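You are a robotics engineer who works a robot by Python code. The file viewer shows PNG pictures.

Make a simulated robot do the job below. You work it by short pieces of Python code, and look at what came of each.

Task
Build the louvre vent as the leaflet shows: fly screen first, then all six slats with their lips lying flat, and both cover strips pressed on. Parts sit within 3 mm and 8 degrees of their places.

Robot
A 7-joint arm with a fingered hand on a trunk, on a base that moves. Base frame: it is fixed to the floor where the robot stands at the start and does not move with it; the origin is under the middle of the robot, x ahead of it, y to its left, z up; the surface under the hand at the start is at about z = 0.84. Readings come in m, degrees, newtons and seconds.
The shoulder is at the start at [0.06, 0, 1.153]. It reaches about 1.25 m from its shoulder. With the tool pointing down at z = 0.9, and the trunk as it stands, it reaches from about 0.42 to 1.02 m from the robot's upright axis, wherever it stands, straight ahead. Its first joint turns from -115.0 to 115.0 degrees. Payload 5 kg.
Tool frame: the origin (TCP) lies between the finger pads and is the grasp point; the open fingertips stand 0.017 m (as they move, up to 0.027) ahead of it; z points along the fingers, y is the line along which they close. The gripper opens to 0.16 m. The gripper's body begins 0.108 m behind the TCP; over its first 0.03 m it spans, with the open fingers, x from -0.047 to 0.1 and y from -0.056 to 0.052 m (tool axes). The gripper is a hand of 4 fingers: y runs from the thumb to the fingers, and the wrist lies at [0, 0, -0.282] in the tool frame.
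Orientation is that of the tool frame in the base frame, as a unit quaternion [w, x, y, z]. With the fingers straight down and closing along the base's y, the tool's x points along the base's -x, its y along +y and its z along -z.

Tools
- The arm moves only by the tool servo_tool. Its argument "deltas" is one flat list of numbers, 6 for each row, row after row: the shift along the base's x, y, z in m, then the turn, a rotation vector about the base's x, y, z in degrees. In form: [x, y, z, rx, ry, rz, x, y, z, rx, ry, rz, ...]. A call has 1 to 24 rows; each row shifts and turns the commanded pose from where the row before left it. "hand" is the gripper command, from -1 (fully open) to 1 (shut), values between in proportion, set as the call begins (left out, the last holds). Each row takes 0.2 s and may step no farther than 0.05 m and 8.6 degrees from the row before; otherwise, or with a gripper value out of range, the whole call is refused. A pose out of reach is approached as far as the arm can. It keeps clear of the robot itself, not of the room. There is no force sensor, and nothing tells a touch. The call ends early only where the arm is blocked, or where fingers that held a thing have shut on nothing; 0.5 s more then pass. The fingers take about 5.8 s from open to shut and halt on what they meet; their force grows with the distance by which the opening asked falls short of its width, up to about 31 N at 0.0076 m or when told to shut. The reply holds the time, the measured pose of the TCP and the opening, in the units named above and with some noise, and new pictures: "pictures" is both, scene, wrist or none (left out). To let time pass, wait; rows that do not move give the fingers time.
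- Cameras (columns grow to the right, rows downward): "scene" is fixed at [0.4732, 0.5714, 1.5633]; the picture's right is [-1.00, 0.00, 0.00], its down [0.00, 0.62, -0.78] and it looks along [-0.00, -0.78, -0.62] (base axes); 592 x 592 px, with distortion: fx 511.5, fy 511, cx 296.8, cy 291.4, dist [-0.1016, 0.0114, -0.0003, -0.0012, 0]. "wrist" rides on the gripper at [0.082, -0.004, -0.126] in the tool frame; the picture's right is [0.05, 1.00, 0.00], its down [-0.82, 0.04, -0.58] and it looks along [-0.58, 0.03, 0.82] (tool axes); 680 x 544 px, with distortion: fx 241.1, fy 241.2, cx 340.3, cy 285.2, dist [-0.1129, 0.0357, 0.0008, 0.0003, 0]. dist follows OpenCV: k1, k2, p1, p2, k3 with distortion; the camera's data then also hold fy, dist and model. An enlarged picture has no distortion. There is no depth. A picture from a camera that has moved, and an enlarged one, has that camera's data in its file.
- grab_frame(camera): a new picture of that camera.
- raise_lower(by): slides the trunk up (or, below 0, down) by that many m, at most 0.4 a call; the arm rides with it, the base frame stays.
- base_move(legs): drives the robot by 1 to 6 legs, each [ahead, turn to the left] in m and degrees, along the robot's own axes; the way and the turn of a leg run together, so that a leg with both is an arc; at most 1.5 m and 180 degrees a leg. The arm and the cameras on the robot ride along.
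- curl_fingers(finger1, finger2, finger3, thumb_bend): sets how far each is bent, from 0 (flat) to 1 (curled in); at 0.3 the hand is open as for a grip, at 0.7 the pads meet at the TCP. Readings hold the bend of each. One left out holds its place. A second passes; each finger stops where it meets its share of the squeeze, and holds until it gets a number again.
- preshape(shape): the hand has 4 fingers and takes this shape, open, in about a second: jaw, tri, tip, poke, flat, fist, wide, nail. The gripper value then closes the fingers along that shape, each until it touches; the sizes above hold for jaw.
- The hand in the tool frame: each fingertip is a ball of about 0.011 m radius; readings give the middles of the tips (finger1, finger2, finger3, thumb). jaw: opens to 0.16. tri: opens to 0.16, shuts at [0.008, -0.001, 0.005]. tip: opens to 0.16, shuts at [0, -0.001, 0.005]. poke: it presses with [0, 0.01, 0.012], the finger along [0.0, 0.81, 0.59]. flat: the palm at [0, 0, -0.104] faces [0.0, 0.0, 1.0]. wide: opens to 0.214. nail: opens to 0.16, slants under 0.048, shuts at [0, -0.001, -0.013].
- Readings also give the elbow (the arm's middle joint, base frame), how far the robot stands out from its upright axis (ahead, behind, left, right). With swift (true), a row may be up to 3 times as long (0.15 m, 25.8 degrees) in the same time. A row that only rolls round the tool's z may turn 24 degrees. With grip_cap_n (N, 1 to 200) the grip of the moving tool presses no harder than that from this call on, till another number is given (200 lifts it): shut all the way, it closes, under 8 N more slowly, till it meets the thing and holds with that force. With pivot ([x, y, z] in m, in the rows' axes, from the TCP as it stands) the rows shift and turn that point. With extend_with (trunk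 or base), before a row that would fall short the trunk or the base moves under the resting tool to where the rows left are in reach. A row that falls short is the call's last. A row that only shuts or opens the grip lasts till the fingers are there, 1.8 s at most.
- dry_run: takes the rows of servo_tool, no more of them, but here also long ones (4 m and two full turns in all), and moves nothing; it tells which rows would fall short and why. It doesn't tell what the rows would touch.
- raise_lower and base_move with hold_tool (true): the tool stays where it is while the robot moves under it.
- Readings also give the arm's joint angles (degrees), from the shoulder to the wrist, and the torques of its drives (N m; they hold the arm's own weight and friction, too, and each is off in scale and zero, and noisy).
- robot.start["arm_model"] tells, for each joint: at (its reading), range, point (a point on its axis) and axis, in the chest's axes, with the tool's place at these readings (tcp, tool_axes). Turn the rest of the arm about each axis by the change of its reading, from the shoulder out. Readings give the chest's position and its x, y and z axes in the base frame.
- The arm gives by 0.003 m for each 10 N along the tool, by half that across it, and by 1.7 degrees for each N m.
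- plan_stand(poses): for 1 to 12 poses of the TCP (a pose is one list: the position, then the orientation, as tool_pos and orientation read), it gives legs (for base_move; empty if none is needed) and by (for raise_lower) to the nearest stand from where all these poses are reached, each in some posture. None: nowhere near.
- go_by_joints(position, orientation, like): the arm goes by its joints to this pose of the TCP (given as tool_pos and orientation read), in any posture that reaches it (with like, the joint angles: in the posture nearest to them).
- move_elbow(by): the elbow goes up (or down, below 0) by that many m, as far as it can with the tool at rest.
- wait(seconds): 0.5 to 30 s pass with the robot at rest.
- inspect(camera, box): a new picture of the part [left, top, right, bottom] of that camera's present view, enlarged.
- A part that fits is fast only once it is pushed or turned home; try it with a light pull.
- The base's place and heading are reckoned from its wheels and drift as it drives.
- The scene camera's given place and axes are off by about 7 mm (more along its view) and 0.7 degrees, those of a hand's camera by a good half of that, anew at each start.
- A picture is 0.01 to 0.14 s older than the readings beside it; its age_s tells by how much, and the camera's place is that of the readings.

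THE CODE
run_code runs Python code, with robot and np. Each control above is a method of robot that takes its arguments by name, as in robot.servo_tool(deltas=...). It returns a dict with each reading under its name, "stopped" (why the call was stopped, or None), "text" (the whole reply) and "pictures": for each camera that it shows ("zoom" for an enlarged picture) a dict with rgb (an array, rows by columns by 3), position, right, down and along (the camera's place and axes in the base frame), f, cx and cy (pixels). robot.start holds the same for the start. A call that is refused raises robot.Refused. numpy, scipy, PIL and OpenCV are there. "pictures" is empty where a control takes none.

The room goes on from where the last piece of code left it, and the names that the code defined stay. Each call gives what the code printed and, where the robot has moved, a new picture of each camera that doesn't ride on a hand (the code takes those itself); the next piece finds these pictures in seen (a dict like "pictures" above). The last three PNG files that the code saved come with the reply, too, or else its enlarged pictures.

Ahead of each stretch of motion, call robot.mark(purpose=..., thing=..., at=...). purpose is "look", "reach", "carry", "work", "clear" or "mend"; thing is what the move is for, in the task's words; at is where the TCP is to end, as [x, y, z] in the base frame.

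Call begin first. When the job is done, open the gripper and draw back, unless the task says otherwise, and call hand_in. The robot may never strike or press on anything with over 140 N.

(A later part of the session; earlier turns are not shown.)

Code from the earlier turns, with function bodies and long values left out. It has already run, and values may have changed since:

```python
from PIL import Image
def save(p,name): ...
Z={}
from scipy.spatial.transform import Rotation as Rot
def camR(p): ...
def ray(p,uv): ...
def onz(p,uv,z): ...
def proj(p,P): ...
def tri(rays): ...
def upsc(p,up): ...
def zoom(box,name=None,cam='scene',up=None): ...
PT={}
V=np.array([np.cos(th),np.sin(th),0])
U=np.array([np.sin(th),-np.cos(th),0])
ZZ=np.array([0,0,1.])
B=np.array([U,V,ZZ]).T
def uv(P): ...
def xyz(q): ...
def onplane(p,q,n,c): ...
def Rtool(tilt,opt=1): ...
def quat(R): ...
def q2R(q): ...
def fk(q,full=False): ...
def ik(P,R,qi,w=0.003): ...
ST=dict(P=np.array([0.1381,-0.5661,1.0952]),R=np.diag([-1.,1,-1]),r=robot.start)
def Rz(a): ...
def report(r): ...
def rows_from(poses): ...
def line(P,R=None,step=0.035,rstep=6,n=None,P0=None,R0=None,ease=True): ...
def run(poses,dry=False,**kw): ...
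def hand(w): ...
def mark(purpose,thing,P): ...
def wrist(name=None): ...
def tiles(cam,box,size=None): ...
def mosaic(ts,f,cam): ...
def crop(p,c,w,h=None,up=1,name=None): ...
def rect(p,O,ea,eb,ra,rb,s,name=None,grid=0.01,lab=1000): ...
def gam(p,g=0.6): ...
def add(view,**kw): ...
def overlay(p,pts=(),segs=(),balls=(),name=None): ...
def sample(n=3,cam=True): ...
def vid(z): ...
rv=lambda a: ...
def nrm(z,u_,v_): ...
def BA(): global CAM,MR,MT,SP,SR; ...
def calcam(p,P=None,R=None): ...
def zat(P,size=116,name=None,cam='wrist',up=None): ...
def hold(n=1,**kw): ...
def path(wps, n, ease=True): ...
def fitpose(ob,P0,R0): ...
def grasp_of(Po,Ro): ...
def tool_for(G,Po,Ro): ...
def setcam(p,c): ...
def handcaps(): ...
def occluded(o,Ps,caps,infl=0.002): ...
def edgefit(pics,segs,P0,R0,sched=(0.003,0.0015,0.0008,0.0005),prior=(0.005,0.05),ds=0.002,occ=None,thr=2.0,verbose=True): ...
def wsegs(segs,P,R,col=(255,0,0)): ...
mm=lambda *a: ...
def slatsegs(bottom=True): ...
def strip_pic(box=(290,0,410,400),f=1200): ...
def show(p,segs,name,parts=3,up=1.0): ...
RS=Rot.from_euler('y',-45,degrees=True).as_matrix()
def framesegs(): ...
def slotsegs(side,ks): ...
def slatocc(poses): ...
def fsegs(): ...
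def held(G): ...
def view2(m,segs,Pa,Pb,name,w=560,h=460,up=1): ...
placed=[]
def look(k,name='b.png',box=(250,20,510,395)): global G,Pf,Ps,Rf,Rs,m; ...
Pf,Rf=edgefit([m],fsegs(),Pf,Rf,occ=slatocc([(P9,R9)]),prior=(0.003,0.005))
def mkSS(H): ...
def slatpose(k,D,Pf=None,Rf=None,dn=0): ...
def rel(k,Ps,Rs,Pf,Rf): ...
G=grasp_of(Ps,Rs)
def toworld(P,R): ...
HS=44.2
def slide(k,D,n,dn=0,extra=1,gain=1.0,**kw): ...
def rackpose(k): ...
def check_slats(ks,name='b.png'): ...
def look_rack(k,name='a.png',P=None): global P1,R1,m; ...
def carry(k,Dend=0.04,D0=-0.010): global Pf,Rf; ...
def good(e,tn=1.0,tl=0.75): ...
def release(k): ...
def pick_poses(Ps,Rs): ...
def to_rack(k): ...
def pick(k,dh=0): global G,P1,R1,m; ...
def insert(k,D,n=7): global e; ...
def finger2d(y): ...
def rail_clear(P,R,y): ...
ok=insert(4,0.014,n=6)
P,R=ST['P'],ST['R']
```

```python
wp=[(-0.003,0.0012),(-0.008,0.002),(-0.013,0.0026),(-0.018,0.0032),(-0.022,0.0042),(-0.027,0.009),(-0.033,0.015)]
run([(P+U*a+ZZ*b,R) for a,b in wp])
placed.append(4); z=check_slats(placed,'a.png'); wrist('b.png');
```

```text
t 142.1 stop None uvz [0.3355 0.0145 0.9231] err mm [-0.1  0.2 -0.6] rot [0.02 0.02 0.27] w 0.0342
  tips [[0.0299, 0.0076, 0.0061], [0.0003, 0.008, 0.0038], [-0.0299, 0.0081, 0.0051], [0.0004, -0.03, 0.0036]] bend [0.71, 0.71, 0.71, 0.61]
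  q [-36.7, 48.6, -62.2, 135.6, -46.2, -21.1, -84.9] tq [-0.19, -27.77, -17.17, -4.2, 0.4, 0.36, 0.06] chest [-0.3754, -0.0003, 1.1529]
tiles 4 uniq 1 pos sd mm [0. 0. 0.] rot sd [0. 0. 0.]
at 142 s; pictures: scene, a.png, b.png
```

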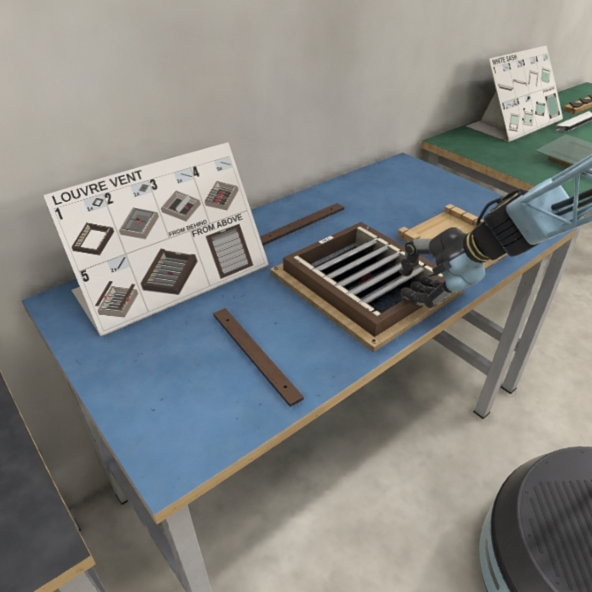

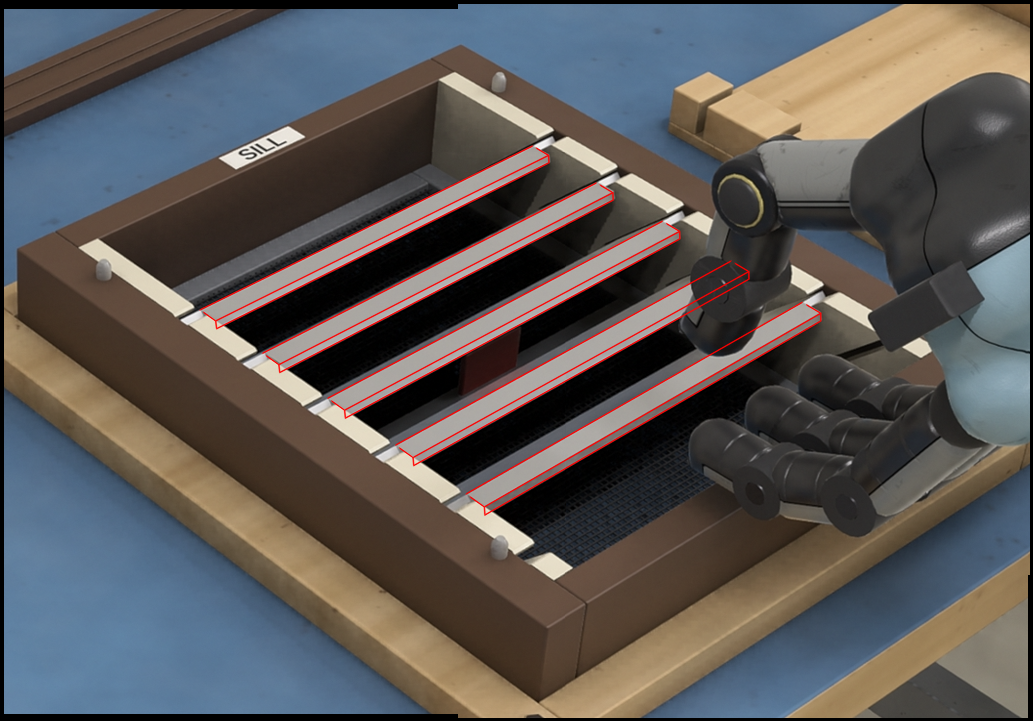

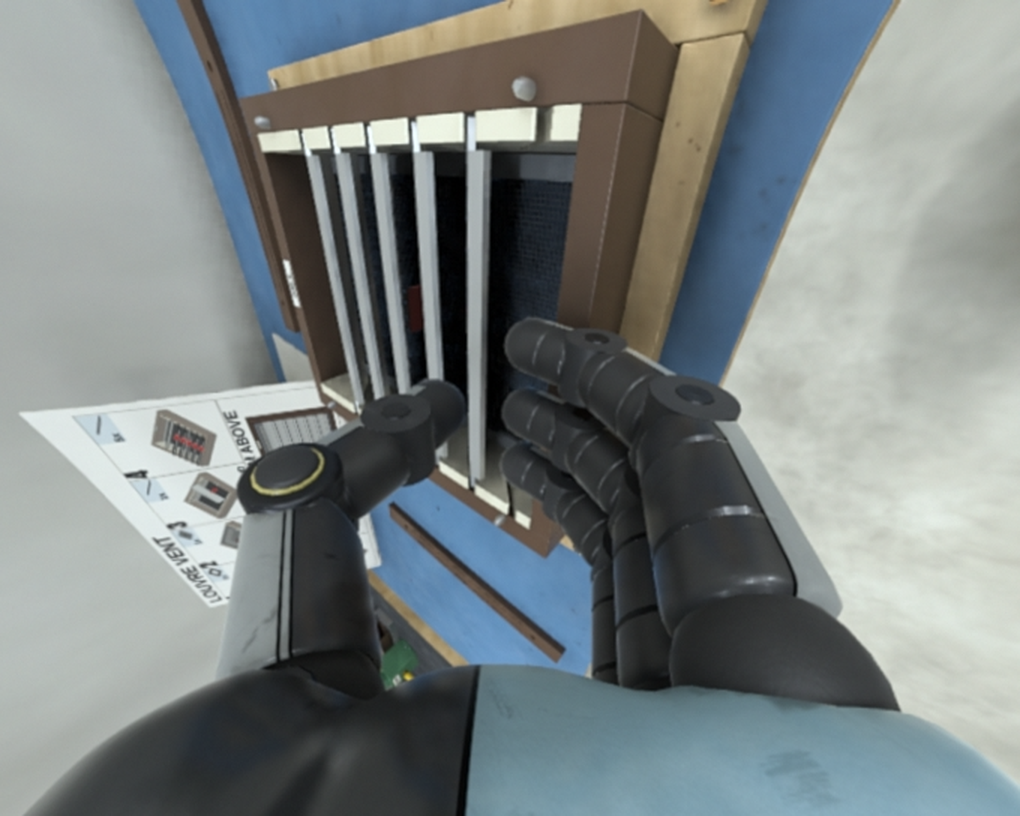

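```python
k=5; P,R=ST['P'],ST['R']
A=pick_poses(*rackpose(k)); T=(A[0][0]+ZZ*0.008+U*0.001,A[0][1])
mark('reach','slat 6',A[-1][0])
mid=(P*0.3+T[0]*0.7); mid[2]=0.955; w1=P-V*0.02; w1[2]=0.945
Rm=rv(0.8*Rot.from_matrix(T[1]@R.T).as_rotvec())@R
run(path([(w1,R),(mid,Rm),T],17)+[T],hand=hand(0.017))
look_rack(5,'c.png')
```

```text
t 146.2 stop None uvz [ 0.3325 -0.3046  0.9272] err mm [-1.8  0.6  0.7] rot [ 0.19 -0.07  0.03] w 0.0168
  tips [[0.0301, 0.0187, 0.007], [0.0, 0.0186, 0.0055], [-0.0305, 0.0187, 0.0058], [0.0003, -0.0215, 0.0038]] bend [0.66, 0.66, 0.66, 0.65]
  q [8.4, 48.8, -64.1, 118.5, -126.7, -55.9, -52.7] tq [-0.71, -30.68, -18.06, -4.98, -0.03, -0.09, -0.01] chest [-0.3752, -0.0004, 1.1526]
tiles 5 uniq 1 pos sd mm [0. 0. 0.] rot sd [0. 0. 0.]
  fit n 96 inl 95 med 0.051 d mm(uvz) [ 0.71 -0.75 -1.03] rot [-0.35 -0.42  0.07]
at 146 s; pictures: scene, c.png
```

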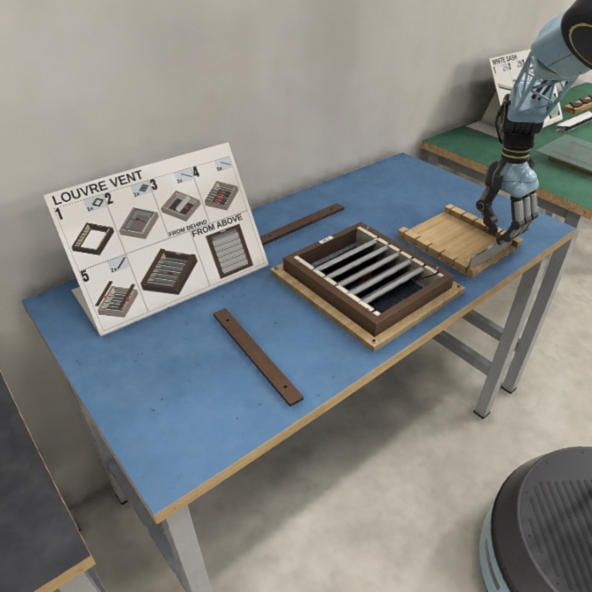

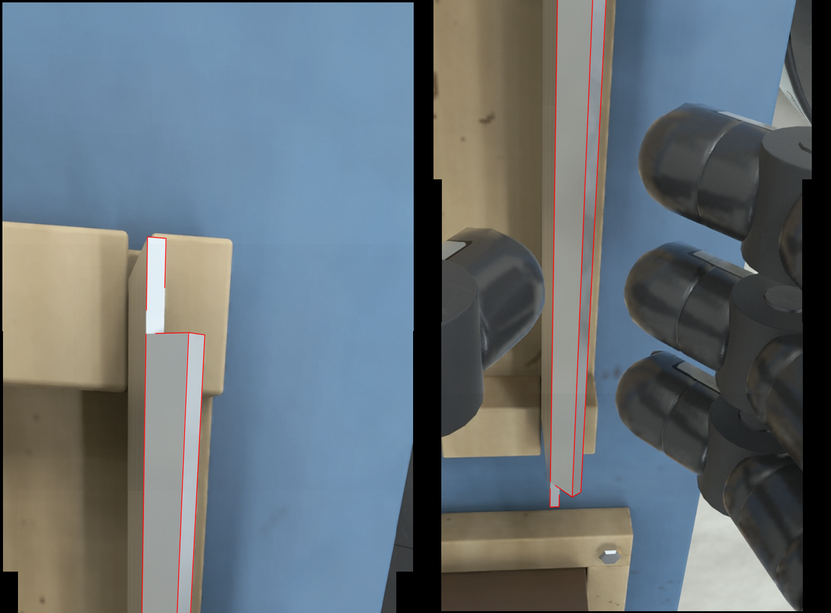

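```python
pick(5,dh=0.0003)
assert -0.008<G[0][2]<-0.001
carry(5,0.009); e=look(5)
for D in (6,8,10,12):
    P,R=tool_for(G,*slatpose(5,D/1000)); print(D,rail_clear(P,R,0.0115))
```

```text
t 148.0 stop None uvz [ 0.3405 -0.3066  0.889 ] err mm [ 0.5 -1.1 -0.3] rot [ 0.14 -0.18 -0.11] w 0.0168
  tips [[0.0301, 0.0187, 0.007], [0.0, 0.0186, 0.0055], [-0.0305, 0.0187, 0.0058], [0.0003, -0.0215, 0.0038]] bend [0.66, 0.66, 0.66, 0.65]
  q [11.0, 51.7, -60.4, 117.9, -123.2, -53.6, -54.5] tq [-0.47, -32.22, -19.25, -4.67, -0.12, -0.03, 0.12] chest [-0.3752, -0.0007, 1.1526]
tiles 5 uniq 1 pos sd mm [0. 0. 0.] rot sd [0. 0. 0.]
  fit n 91 inl 90 med 0.036 d mm(uvz) [-0.34  0.44  0.14] rot [-0.36  0.29  0.1 ]
t 150.3 stop None uvz [ 0.3379 -0.3056  0.8873] err mm [-0.2 -0.  -0.3] rot [ 0.14 -0.18 -0.11] w 0.0001
  tips [[0.0296, 0.0082, 0.0061], [0.0, 0.0084, 0.0063], [-0.03, 0.0092, 0.0054], [-0.0003, -0.0108, 0.003]] bend [0.71, 0.71, 0.71, 0.7]
  q [11.0, 51.6, -60.3, 118.2, -123.1, -53.3, -54.7] tq [-1.07, -31.99, -17.86, -4.21, -0.17, -0.18, 0.04] chest [-0.3752, -0.0006, 1.1526]
tiles 5 uniq 1 pos sd mm [0. 0. 0.] rot sd [0. 0. 0.]
  fit n 147 inl 132 med 0.02 d mm(uvz) [ 0.55  0.41 -0.93] rot [-0.12 -0.53  0.22]
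slat in tool [-0.0004  0.0001 -0.003 ] [-0.0739 -0.3362  0.0864]
t 155.5 stop None uvz [0.3157 0.0122 0.9249] err mm [ 0.1 -2.3 -0.6] rot [0.03 0.16 0.2 ] w 0.0001
  tips [[0.0297, 0.0089, 0.0059], [0.0, 0.0084, 0.0063], [-0.03, 0.0092, 0.0054], [-0.0003, -0.0108, 0.003]] bend [0.71, 0.71, 0.71, 0.7]
  q [-43.1, 54.1, -67.6, 138.3, -47.7, -25.5, -78.1] tq [-1.12, -27.77, -20.16, -3.09, 0.51, 0.36, -0.09] chest [-0.3753, -0.0004, 1.153]
tiles 8 uniq 1 pos sd mm [0. 0. 0.] rot sd [0. 0. 0.]
  fit n 162 inl 141 med 0.024 d mm(uvz) [-0.09 -0.03 -0.2 ] rot [-0.01 -0.81  0.05]
  fit n 130 inl 129 med 0.058 d mm(uvz) [ 0.26 -0.3   0.31] rot [-0.13  0.11 -0.29]
  bottom corners (normal,length,out) R [ 0.12 -0.35  9.11] L [-0.44 -0.35 10.34] rot(n,len,axis) [ 0.33 -0.92  0.15]
6 1.630128523927233
8 0.17534168336537023
10 -1.2388718790077753
12 -2.65308544138081
at 156 s; pictures: scene, a.png, b.png
```

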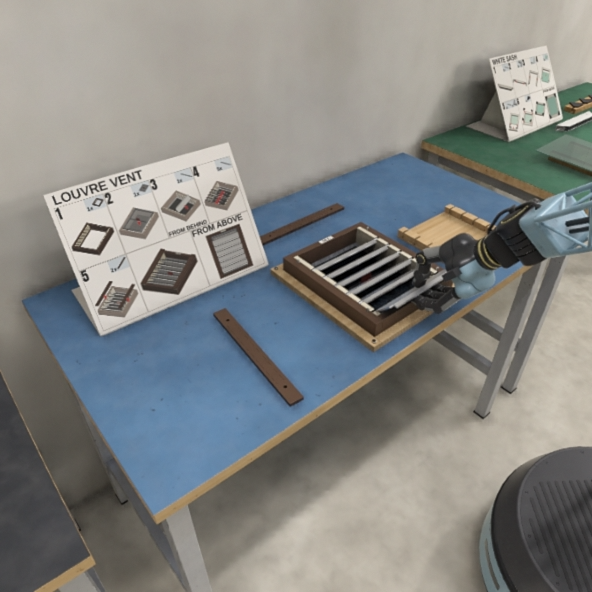

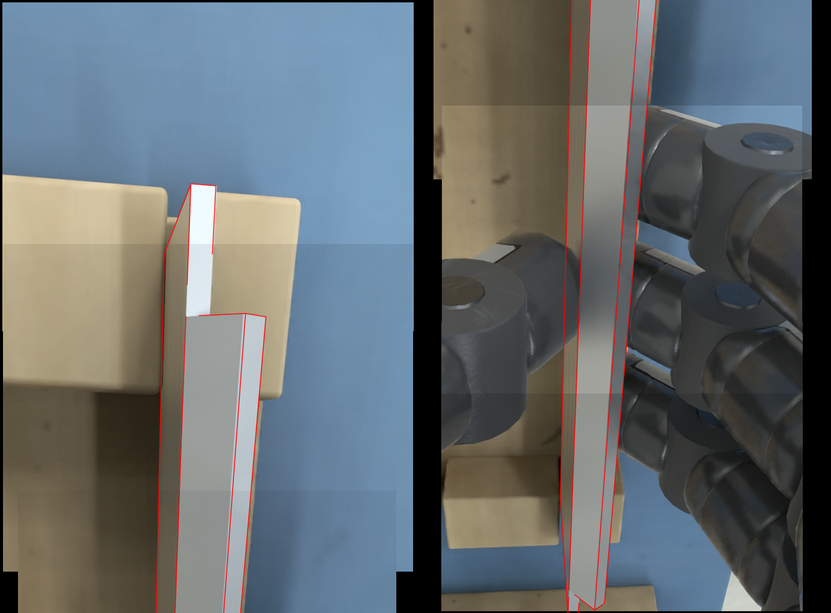

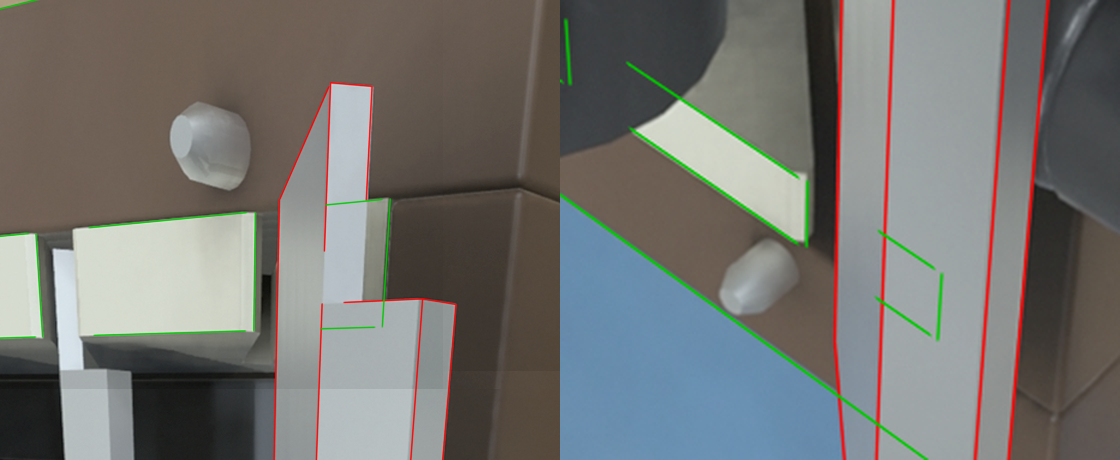

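```python
slide(5,-0.0025,3,gain=0.8,extra=1); e=look(5)
if good(e):
    Pp,Rp=slatpose(5,0.0095,Pf,Rf); b0=Pp+Rp@mm(0,0,-HS+3); Q=rv(Rp[:,1]*np.radians(2.0))
    T=tool_for(G,b0+Q@(Pp-b0),Q@Rp)
    run(line(*T,n=5)); e=look(5)
zat(ST['P']-U*0.0,100,'a.png',cam='scene');
```

```text
t 156.8 stop None uvz [0.3205 0.0144 0.9201] err mm [-0.6 -0.4 -0.8] rot [0.13 0.01 0.  ] w 0.0001
  tips [[0.0297, 0.0089, 0.0059], [0.0, 0.0084, 0.0063], [-0.0296, 0.0091, 0.005], [-0.0003, -0.0108, 0.003]] bend [0.71, 0.71, 0.71, 0.7]
  q [-41.7, 53.6, -66.4, 137.3, -48.8, -24.5, -77.2] tq [-0.88, -27.43, -18.7, -2.7, 0.48, 0.61, 0.1] chest [-0.3752, -0.0004, 1.153]
tiles 8 uniq 1 pos sd mm [0. 0. 0.] rot sd [0. 0. 0.]
  fit n 160 inl 139 med 0.024 d mm(uvz) [ 0.03 -0.04  0.06] rot [ 0.29  0.04 -0.  ]
  fit n 129 inl 127 med 0.062 d mm(uvz) [ 0.55  0.92 -0.54] rot [-0.02  0.04  0.22]
  bottom corners (normal,length,out) R [-0.71 -0.41  3.  ] L [ 0.58 -0.42  3.46] rot(n,len,axis) [ 0.12 -0.18 -0.35]
t 158.0 stop None uvz [0.3311 0.0142 0.9136] err mm [-0.1 -1.1  0.7] rot [ 0.11 -0.23 -0.14] w 0.0001
  tips [[0.0297, 0.0089, 0.0059], [0.0, 0.0084, 0.0063], [-0.0296, 0.0091, 0.005], [-0.0003, -0.0108, 0.003]] bend [0.71, 0.71, 0.71, 0.7]
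  q [-38.4, 52.2, -64.0, 135.3, -52.2, -23.1, -76.0] tq [0.67, -29.03, -19.32, -3.28, 0.47, 0.36, -0.02] chest [-0.3751, -0.0004, 1.153]
tiles 8 uniq 1 pos sd mm [0. 0. 0.] rot sd [0. 0. 0.]
  fit n 161 inl 140 med 0.024 d mm(uvz) [-0.04  0.01  0.03] rot [-0.04  0.    0.04]
  fit n 117 inl 114 med 0.051 d mm(uvz) [-0.87 -0.35 -1.37] rot [-0.08  0.37  0.12]
  bottom corners (normal,length,out) R [ 0.83  0.6  -9.57] L [ 1.17  0.6  -9.66] rot(n,len,axis) [-0.02  1.64 -0.09]
at 158 s; pictures: scene, b.png, a.png
```

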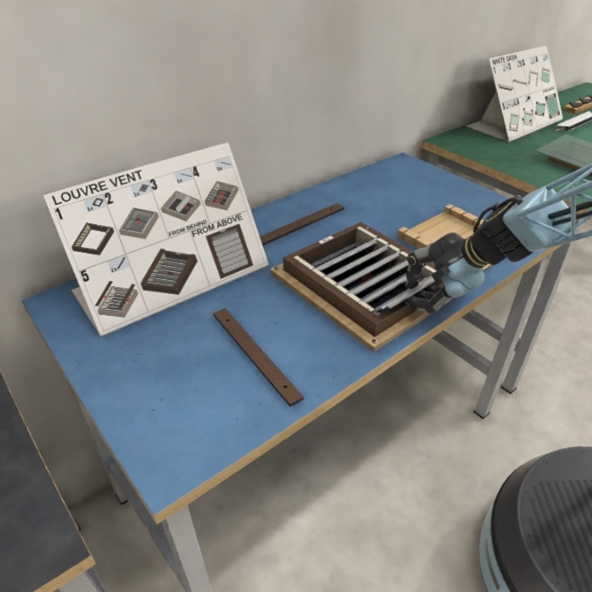

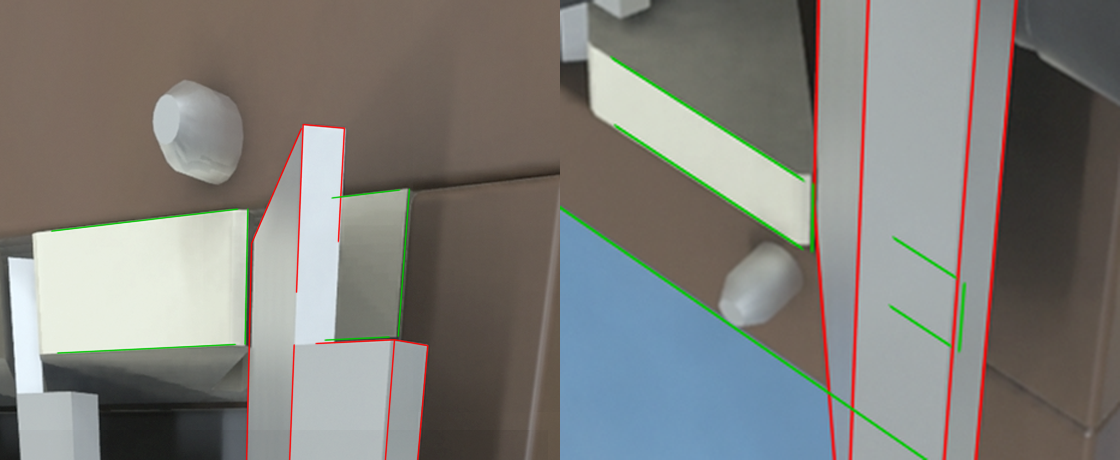

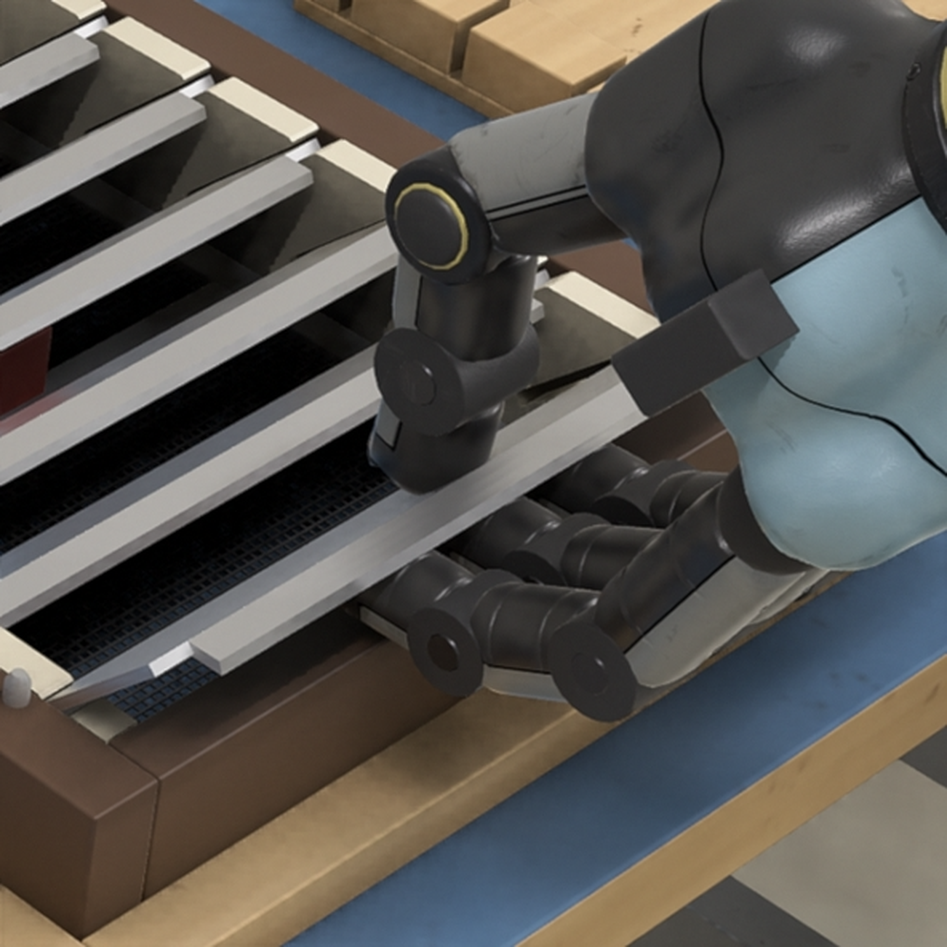

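```python
P,R=ST['P'],ST['R']
mark('clear','slat 6',P-U*0.026+ZZ*0.005)
report(robot.curl_fingers(thumb_bend=0.60))
zat(ST['P'],100,'c.png',cam='scene')
wp=[(-0.002,-0.001),(-0.005,-0.002),(-0.009,-0.0027),(-0.013,-0.003),(-0.017,-0.003),(-0.021,-0.001),(-0.026,0.005)]
print([round(rail_clear(*toworld(P+U*a+ZZ*b,R),0.0085),1) for a,b in wp])
run([(P+U*a+ZZ*b,R) for a,b in wp])
placed.append(5); z=check_slats(placed,'a.png'); wrist('b.png');
```

```text
t 159.1 stop None uvz [0.3309 0.0143 0.9135] err mm [-0.3 -1.   0.6] rot [ 0.13 -0.4   0.02] w 0.0358
  tips [[0.0297, 0.0089, 0.0059], [0.0, 0.0084, 0.0063], [-0.0296, 0.0091, 0.005], [-0.0002, -0.0315, 0.0027]] bend [0.71, 0.71, 0.71, 0.59]
  q [-38.4, 52.3, -64.0, 135.3, -52.1, -23.1, -76.0] tq [-0.6, -28.77, -18.49, -3.49, 0.44, 0.43, 0.05] chest [-0.3752, -0.0004, 1.153]
[np.float64(1.4), np.float64(0.4), np.float64(0.3), np.float64(1.8), np.float64(4.5), np.float64(8.8), np.float64(16.5)]
t 161.0 stop None uvz [0.3047 0.0143 0.919 ] err mm [-0.5 -1.   1.1] rot [ 0.24 -0.43  0.06] w 0.0361
  tips [[0.0297, 0.0089, 0.0059], [0.0, 0.0084, 0.0063], [-0.0296, 0.0091, 0.005], [0.0, -0.033, 0.004]] bend [0.71, 0.71, 0.71, 0.6]
  q [-42.0, 51.3, -65.4, 138.2, -50.9, -22.7, -76.4] tq [-0.15, -26.78, -17.62, -3.14, 0.36, 0.63, 0.03] chest [-0.3755, -0.0003, 1.153]
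tiles 4 uniq 1 pos sd mm [0. 0. 0.] rot sd [0. 0. 0.]
at 161 s; pictures: scene, c.png, a.png, b.png
```

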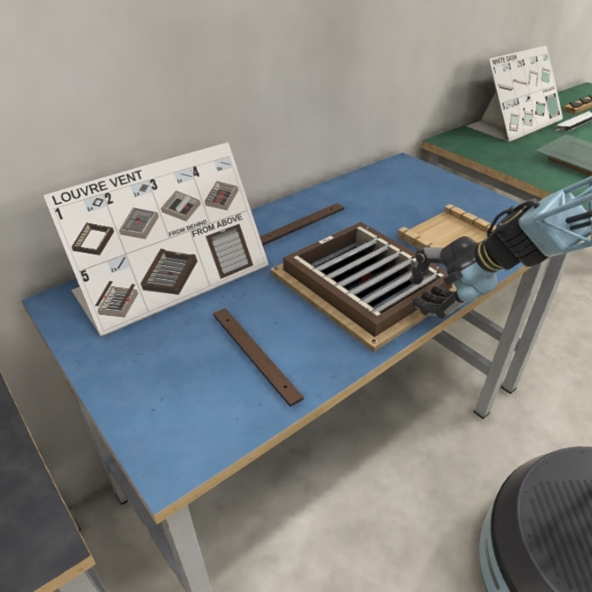

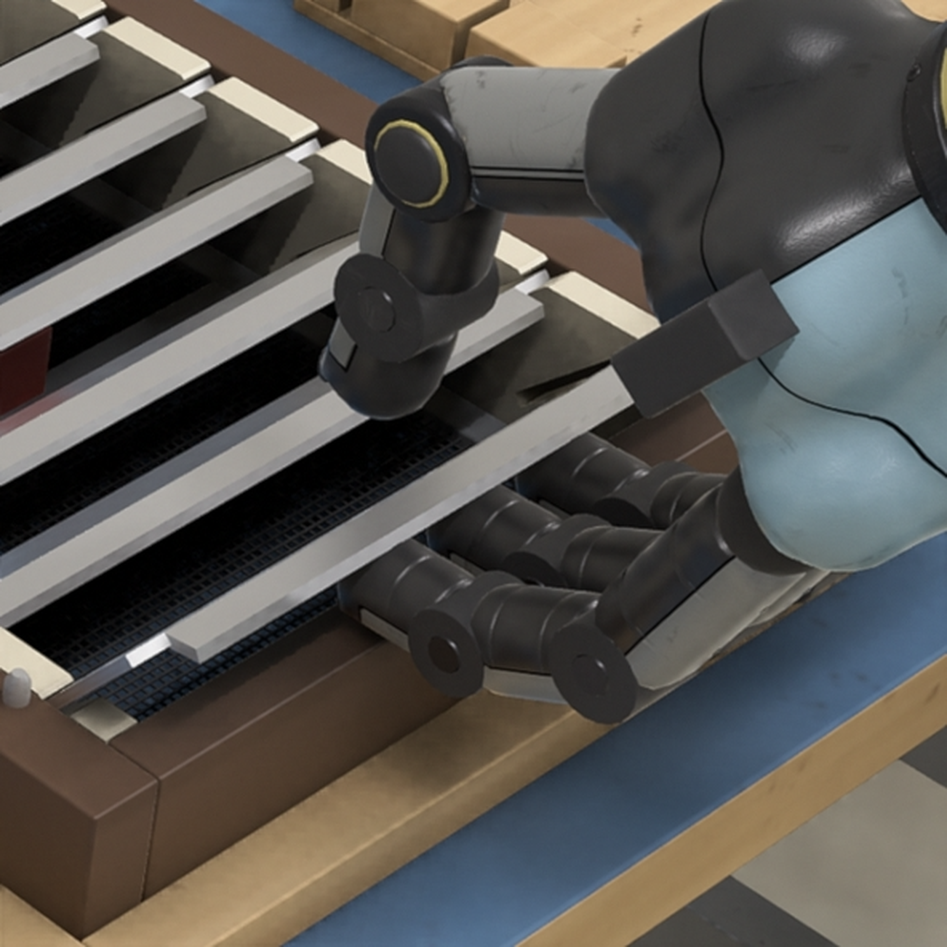

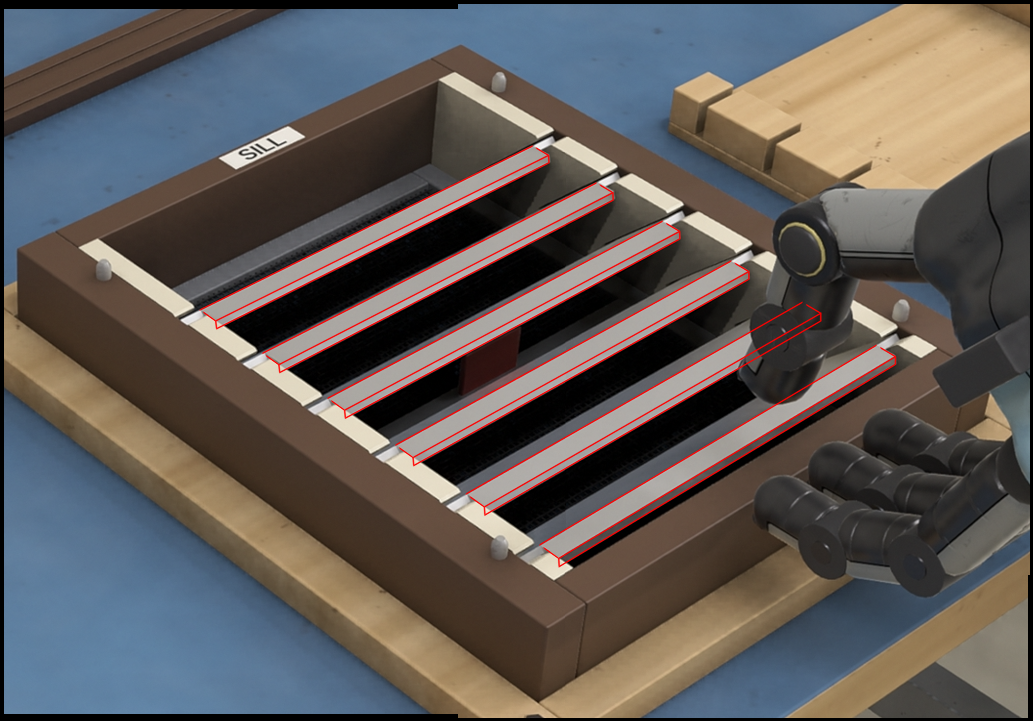

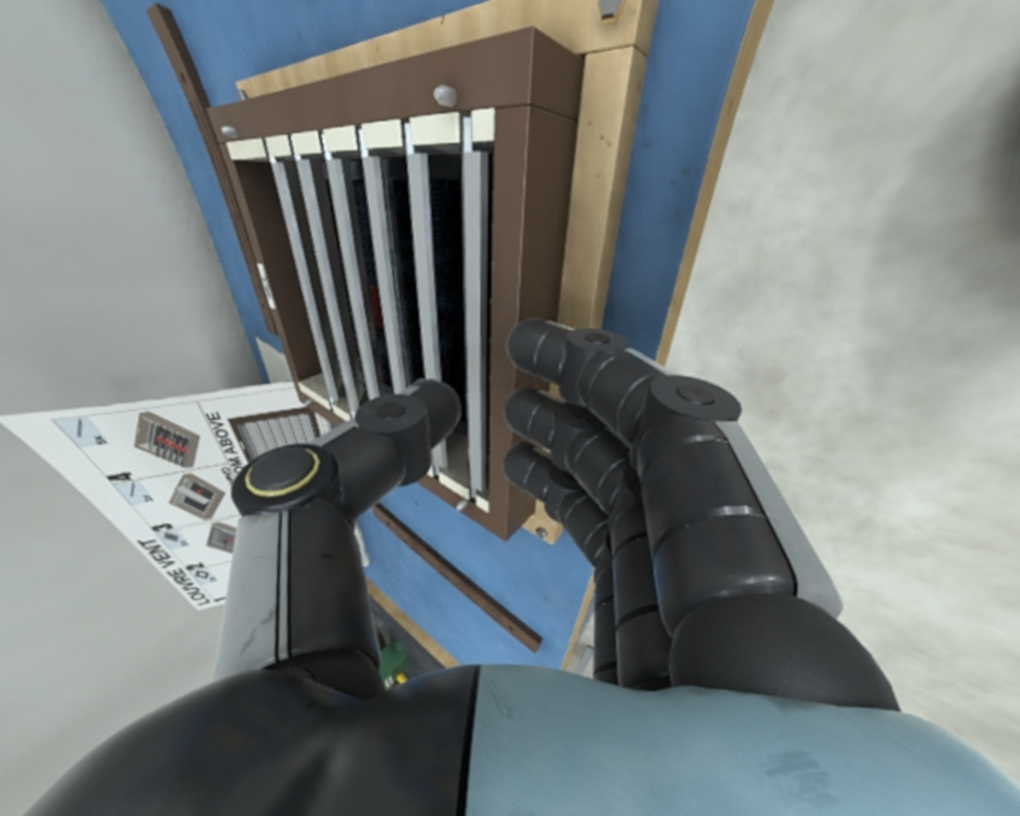

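```python
ZT=0.8385; ZS=0.8477
LA,WA,TA=147.6,14.9,9.1
def circ(c,r,n=10,pol=1):
    S=[]
    for i in range(n):
        a=2*np.pi*i/n; d=np.array([np.cos(a),np.sin(a),0]); t=np.array([-d[1],d[0],0]); S.append((c+d*r-t*r*0.15,c+d*r+t*r*0.15,d*pol))
    return S
def stripsegs(rh=3.25):
    S=[]
    for s in (-1,1):
        for a,b in [(-LA,-100),(-100,0),(0,100),(100,LA)]: S.append((mm(a,s*WA,0),mm(b,s*WA,0)))
        S.append((mm(s*LA,-WA,0),mm(s*LA,WA,0))); S+=circ(mm(s*110,0,0),rh/1000)
    return S
PA=xyz((0.4477,0.3474,ZS)); RA=Rz(-5.22)@B
mA=calcam(mosaic(tiles('scene',[205,300,315,410]),2900,'scene'))
mB=calcam(mosaic(tiles('scene',[250,180,350,280]),2900,'scene'))
h1=PT['hB1']; h2=onz(setcam(Z['sA'],CAM['S']),(626,39),ZS); print(uv(h1),uv(h2),np.linalg.norm(h1-h2))
PB=(h1+h2)/2; d=uv(h1-h2); yB=np.degrees(np.arctan2(d[1],d[0])); RB=Rz(yB)@B; print(uv(PB),yB)
a=overlay(mA,segs=wsegs(stripsegs(),PA,RA)); b=overlay(mB,segs=wsegs(stripsegs(),PB,RB))
Image.fromarray(a).save('a.png'); Image.fromarray(b).save('b.png')
RgA=Rz(-5.22-90)@Rtool(0); Pq=PA*[1,1,0]+np.array([-0.25,0,0.955])
ps=path([(ST['P']+ZZ*0.025+V*0.01,rv(V*np.radians(8))@ST['R']),(Pq,RgA)],20); print(np.abs(rows_from(ps)).max(0),np.linalg.norm(rows_from(ps)[:,3:],axis=1).max(), uv(ps[3][1][:,2]))
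run(ps,dry=True);
```

```text
tiles 4 uniq 1 pos sd mm [0. 0. 0.] rot sd [0. 0. 0.]
tiles 1 uniq 1 pos sd mm [0. 0. 0.] rot sd [0. 0. 0.]
[0.7629 0.0701 0.8477] [ 0.7667 -0.15    0.8477] 0.22016987547070246
[ 0.7648 -0.0399  0.8477] 91.01071012694908
[0.007  0.0079 0.0067 2.2399 1.4503 8.6023] 8.863796156060577 [ 0.4883 -0.0138 -0.8726]
every row is in reach
fingertips at the last pose, as now bent (base frame): [[0.293, -0.093, 0.949], [0.31, -0.117, 0.949], [0.327, -0.142, 0.95], [0.275, -0.141, 0.951]]
at 161 s; pictures: scene, a.png, b.png
```

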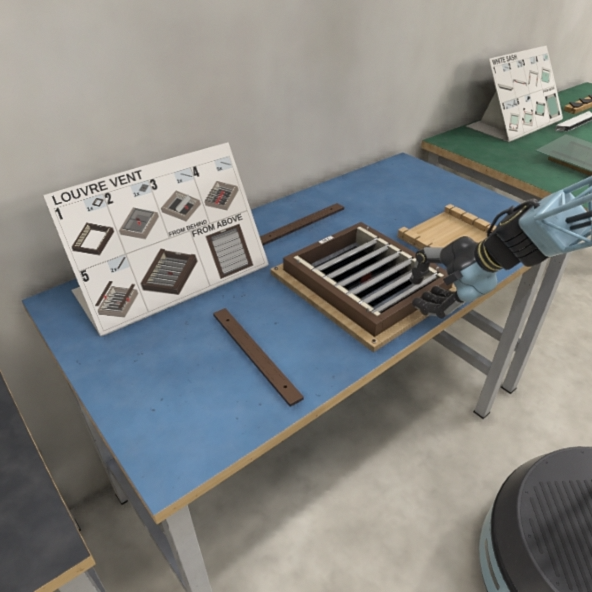

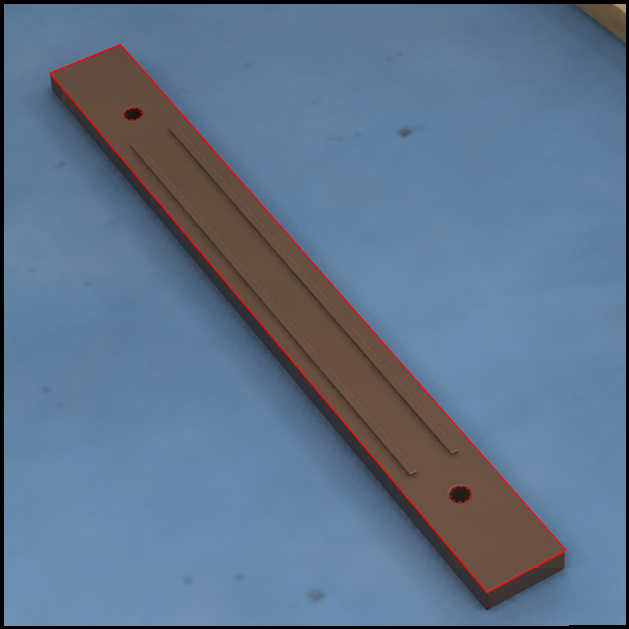

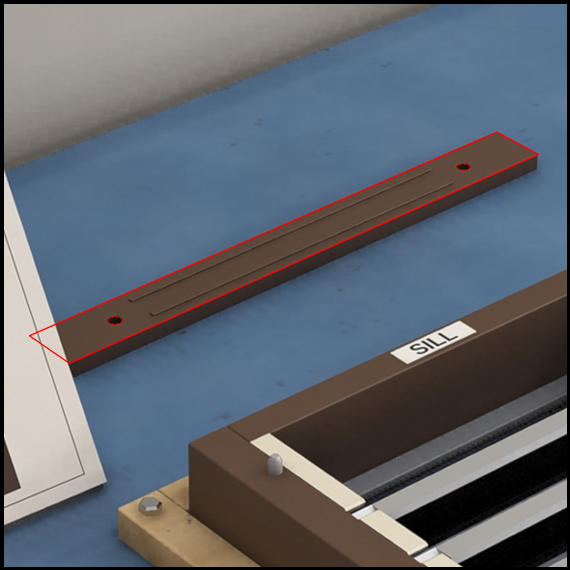

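```python
ps=path([(ST['P']+ZZ*0.025+V*0.01,rv(V*np.radians(8))@ST['R']),(Pq,RgA)],23)
mark('reach','cover strip 1',PA*[1,1,0]+ZZ*0.857)
run(ps,hand=hand(0.044))
r=robot.base_move(legs=[[0.25,0]]); ST['P']=ST['P']+np.array([0.25,0,0]); report(r); print(r['robot x, y, heading'])
ST['P']=np.array(r['tool_pos']); ST['R']=q2R(r['orientation'])
wrist('a.png')
m=calcam(mosaic(tiles('wrist',[270,0,430,360],size=(160,128)),1000,'wrist'))
show(m,wsegs(stripsegs(),PA,RA),'b.png',parts=2,up=0.7)
```

```text
t 166.3 stop None uvz [0.2876 0.1547 0.9549] err mm [-0.2 -0.4 -0.1] rot [-0.11 -0.04 -0.07] w 0.0443
  tips [[0.03, 0.0319, 0.0063], [0.0004, 0.0329, 0.0058], [-0.0295, 0.0325, 0.0056], [-0.0008, -0.0339, 0.004]] bend [0.59, 0.59, 0.59, 0.59]
  q [13.9, 31.4, 3.4, 107.8, -2.9, 41.0, -43.2] tq [-0.09, -34.62, 0.77, -8.38, 0.11, -0.03, -0.01] chest [-0.3754, -0.0004, 1.153]
t 168.1 stop None uvz [0.4465 0.3454 0.9555] err mm [-1.2 -2.   0.5] rot [-0.21 -0.09  0.03] w 0.0443
  tips [[0.03, 0.0319, 0.0063], [0.0004, 0.0329, 0.0058], [-0.0295, 0.0325, 0.0056], [-0.0008, -0.0339, 0.004]] bend [0.59, 0.59, 0.59, 0.59]
  q [14.0, 31.4, 3.5, 107.8, -2.9, 41.0, -43.4] tq [-0.66, -34.46, 1.25, -8.09, 0.05, 0.03, -0.03] chest [-0.1265, 0.0007, 1.1536]
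[-0.1243, 0.003, -0.0]
tiles 4 uniq 1 pos sd mm [0. 0. 0.] rot sd [0. 0. 0.]
at 168 s; pictures: scene, a.png, b.png
```

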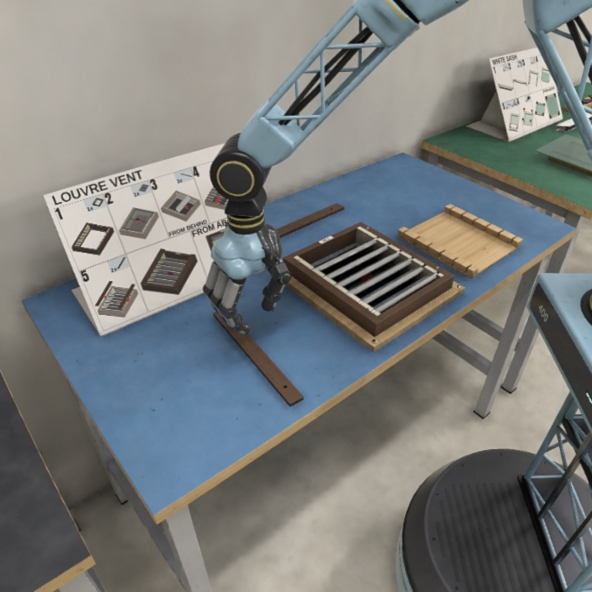

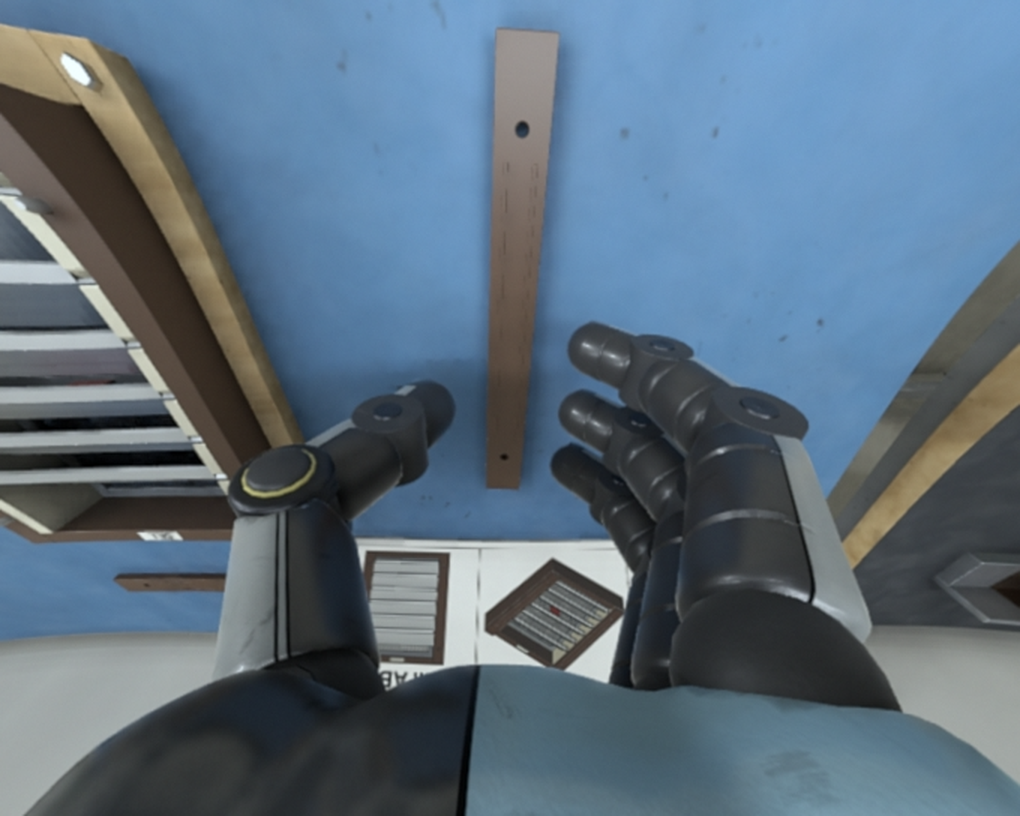

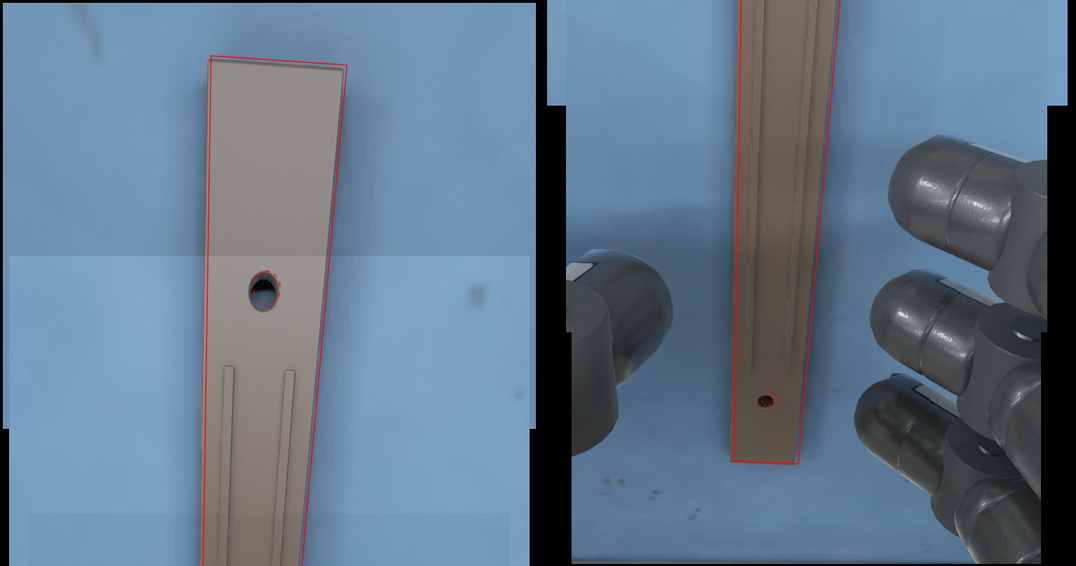

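```python
TS=stripsegs(3.6)
def look_strip(P,R,name='a.png',prior=(0.003,0.003),sched=(0.0025,0.0012,0.0007,0.0005)):
    global m
    m=calcam(mosaic(tiles('wrist',[270,0,430,400],size=(160,128)),1000,'wrist'))
    P,R=edgefit([m],TS,P,R,prior=prior,sched=sched)
    show(m,wsegs(TS,P,R),name,parts=2,up=0.7); return P,R
P1,R1=edgefit([m],TS,PA,RA,prior=(0.003,0.002),sched=(0.0025,0.0012,0.0007,0.0005))
yaw=np.degrees(np.arctan2(R1[:,0]@V,R1[:,0]@U)); print(uv(P1),yaw)
Rg=Rz(yaw-90)@Rtool(0); Pg=P1*[1,1,0]+ZZ*0.856
run(line(Pg+ZZ*0.006,Rg,n=7)+line(Pg,Rg,P0=Pg+ZZ*0.006,R0=Rg,n=3,ease=False)+[(Pg,Rg)])
P2,R2=look_strip(P1,R1); zat(Pg,90,'b.png',cam='scene');
```

```text
fit n 277 inl 253 med 0.059 d mm(uvz) [ 0.12 -1.24  0.02] rot [-0.07 -0.29 -0.21]
[0.4478 0.3462 0.8477] -5.4281968628046675
t 170.6 stop None uvz [0.448  0.3443 0.8583] err mm [ 0.2 -1.9  2.3] rot [-0.06 -0.15  0.14] w 0.0449
  tips [[0.0306, 0.0324, 0.0064], [-0.0003, 0.0322, 0.0056], [-0.0295, 0.0325, 0.0056], [-0.0001, -0.0355, 0.0044]] bend [0.59, 0.59, 0.59, 0.59]
  q [13.5, 39.8, 2.9, 108.4, -3.8, 31.8, -42.6] tq [0.08, -33.72, 0.16, -5.49, 0.07, -0.2, -0.06] chest [-0.1269, 0.0008, 1.1536]
tiles 4 uniq 1 pos sd mm [0. 0. 0.] rot sd [0. 0. 0.]
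  fit n 234 inl 212 med 0.082 d mm(uvz) [-0.56  0.16 -2.51] rot [ 0.24  0.31 -0.21]
at 171 s; pictures: scene, a.png, b.png
```

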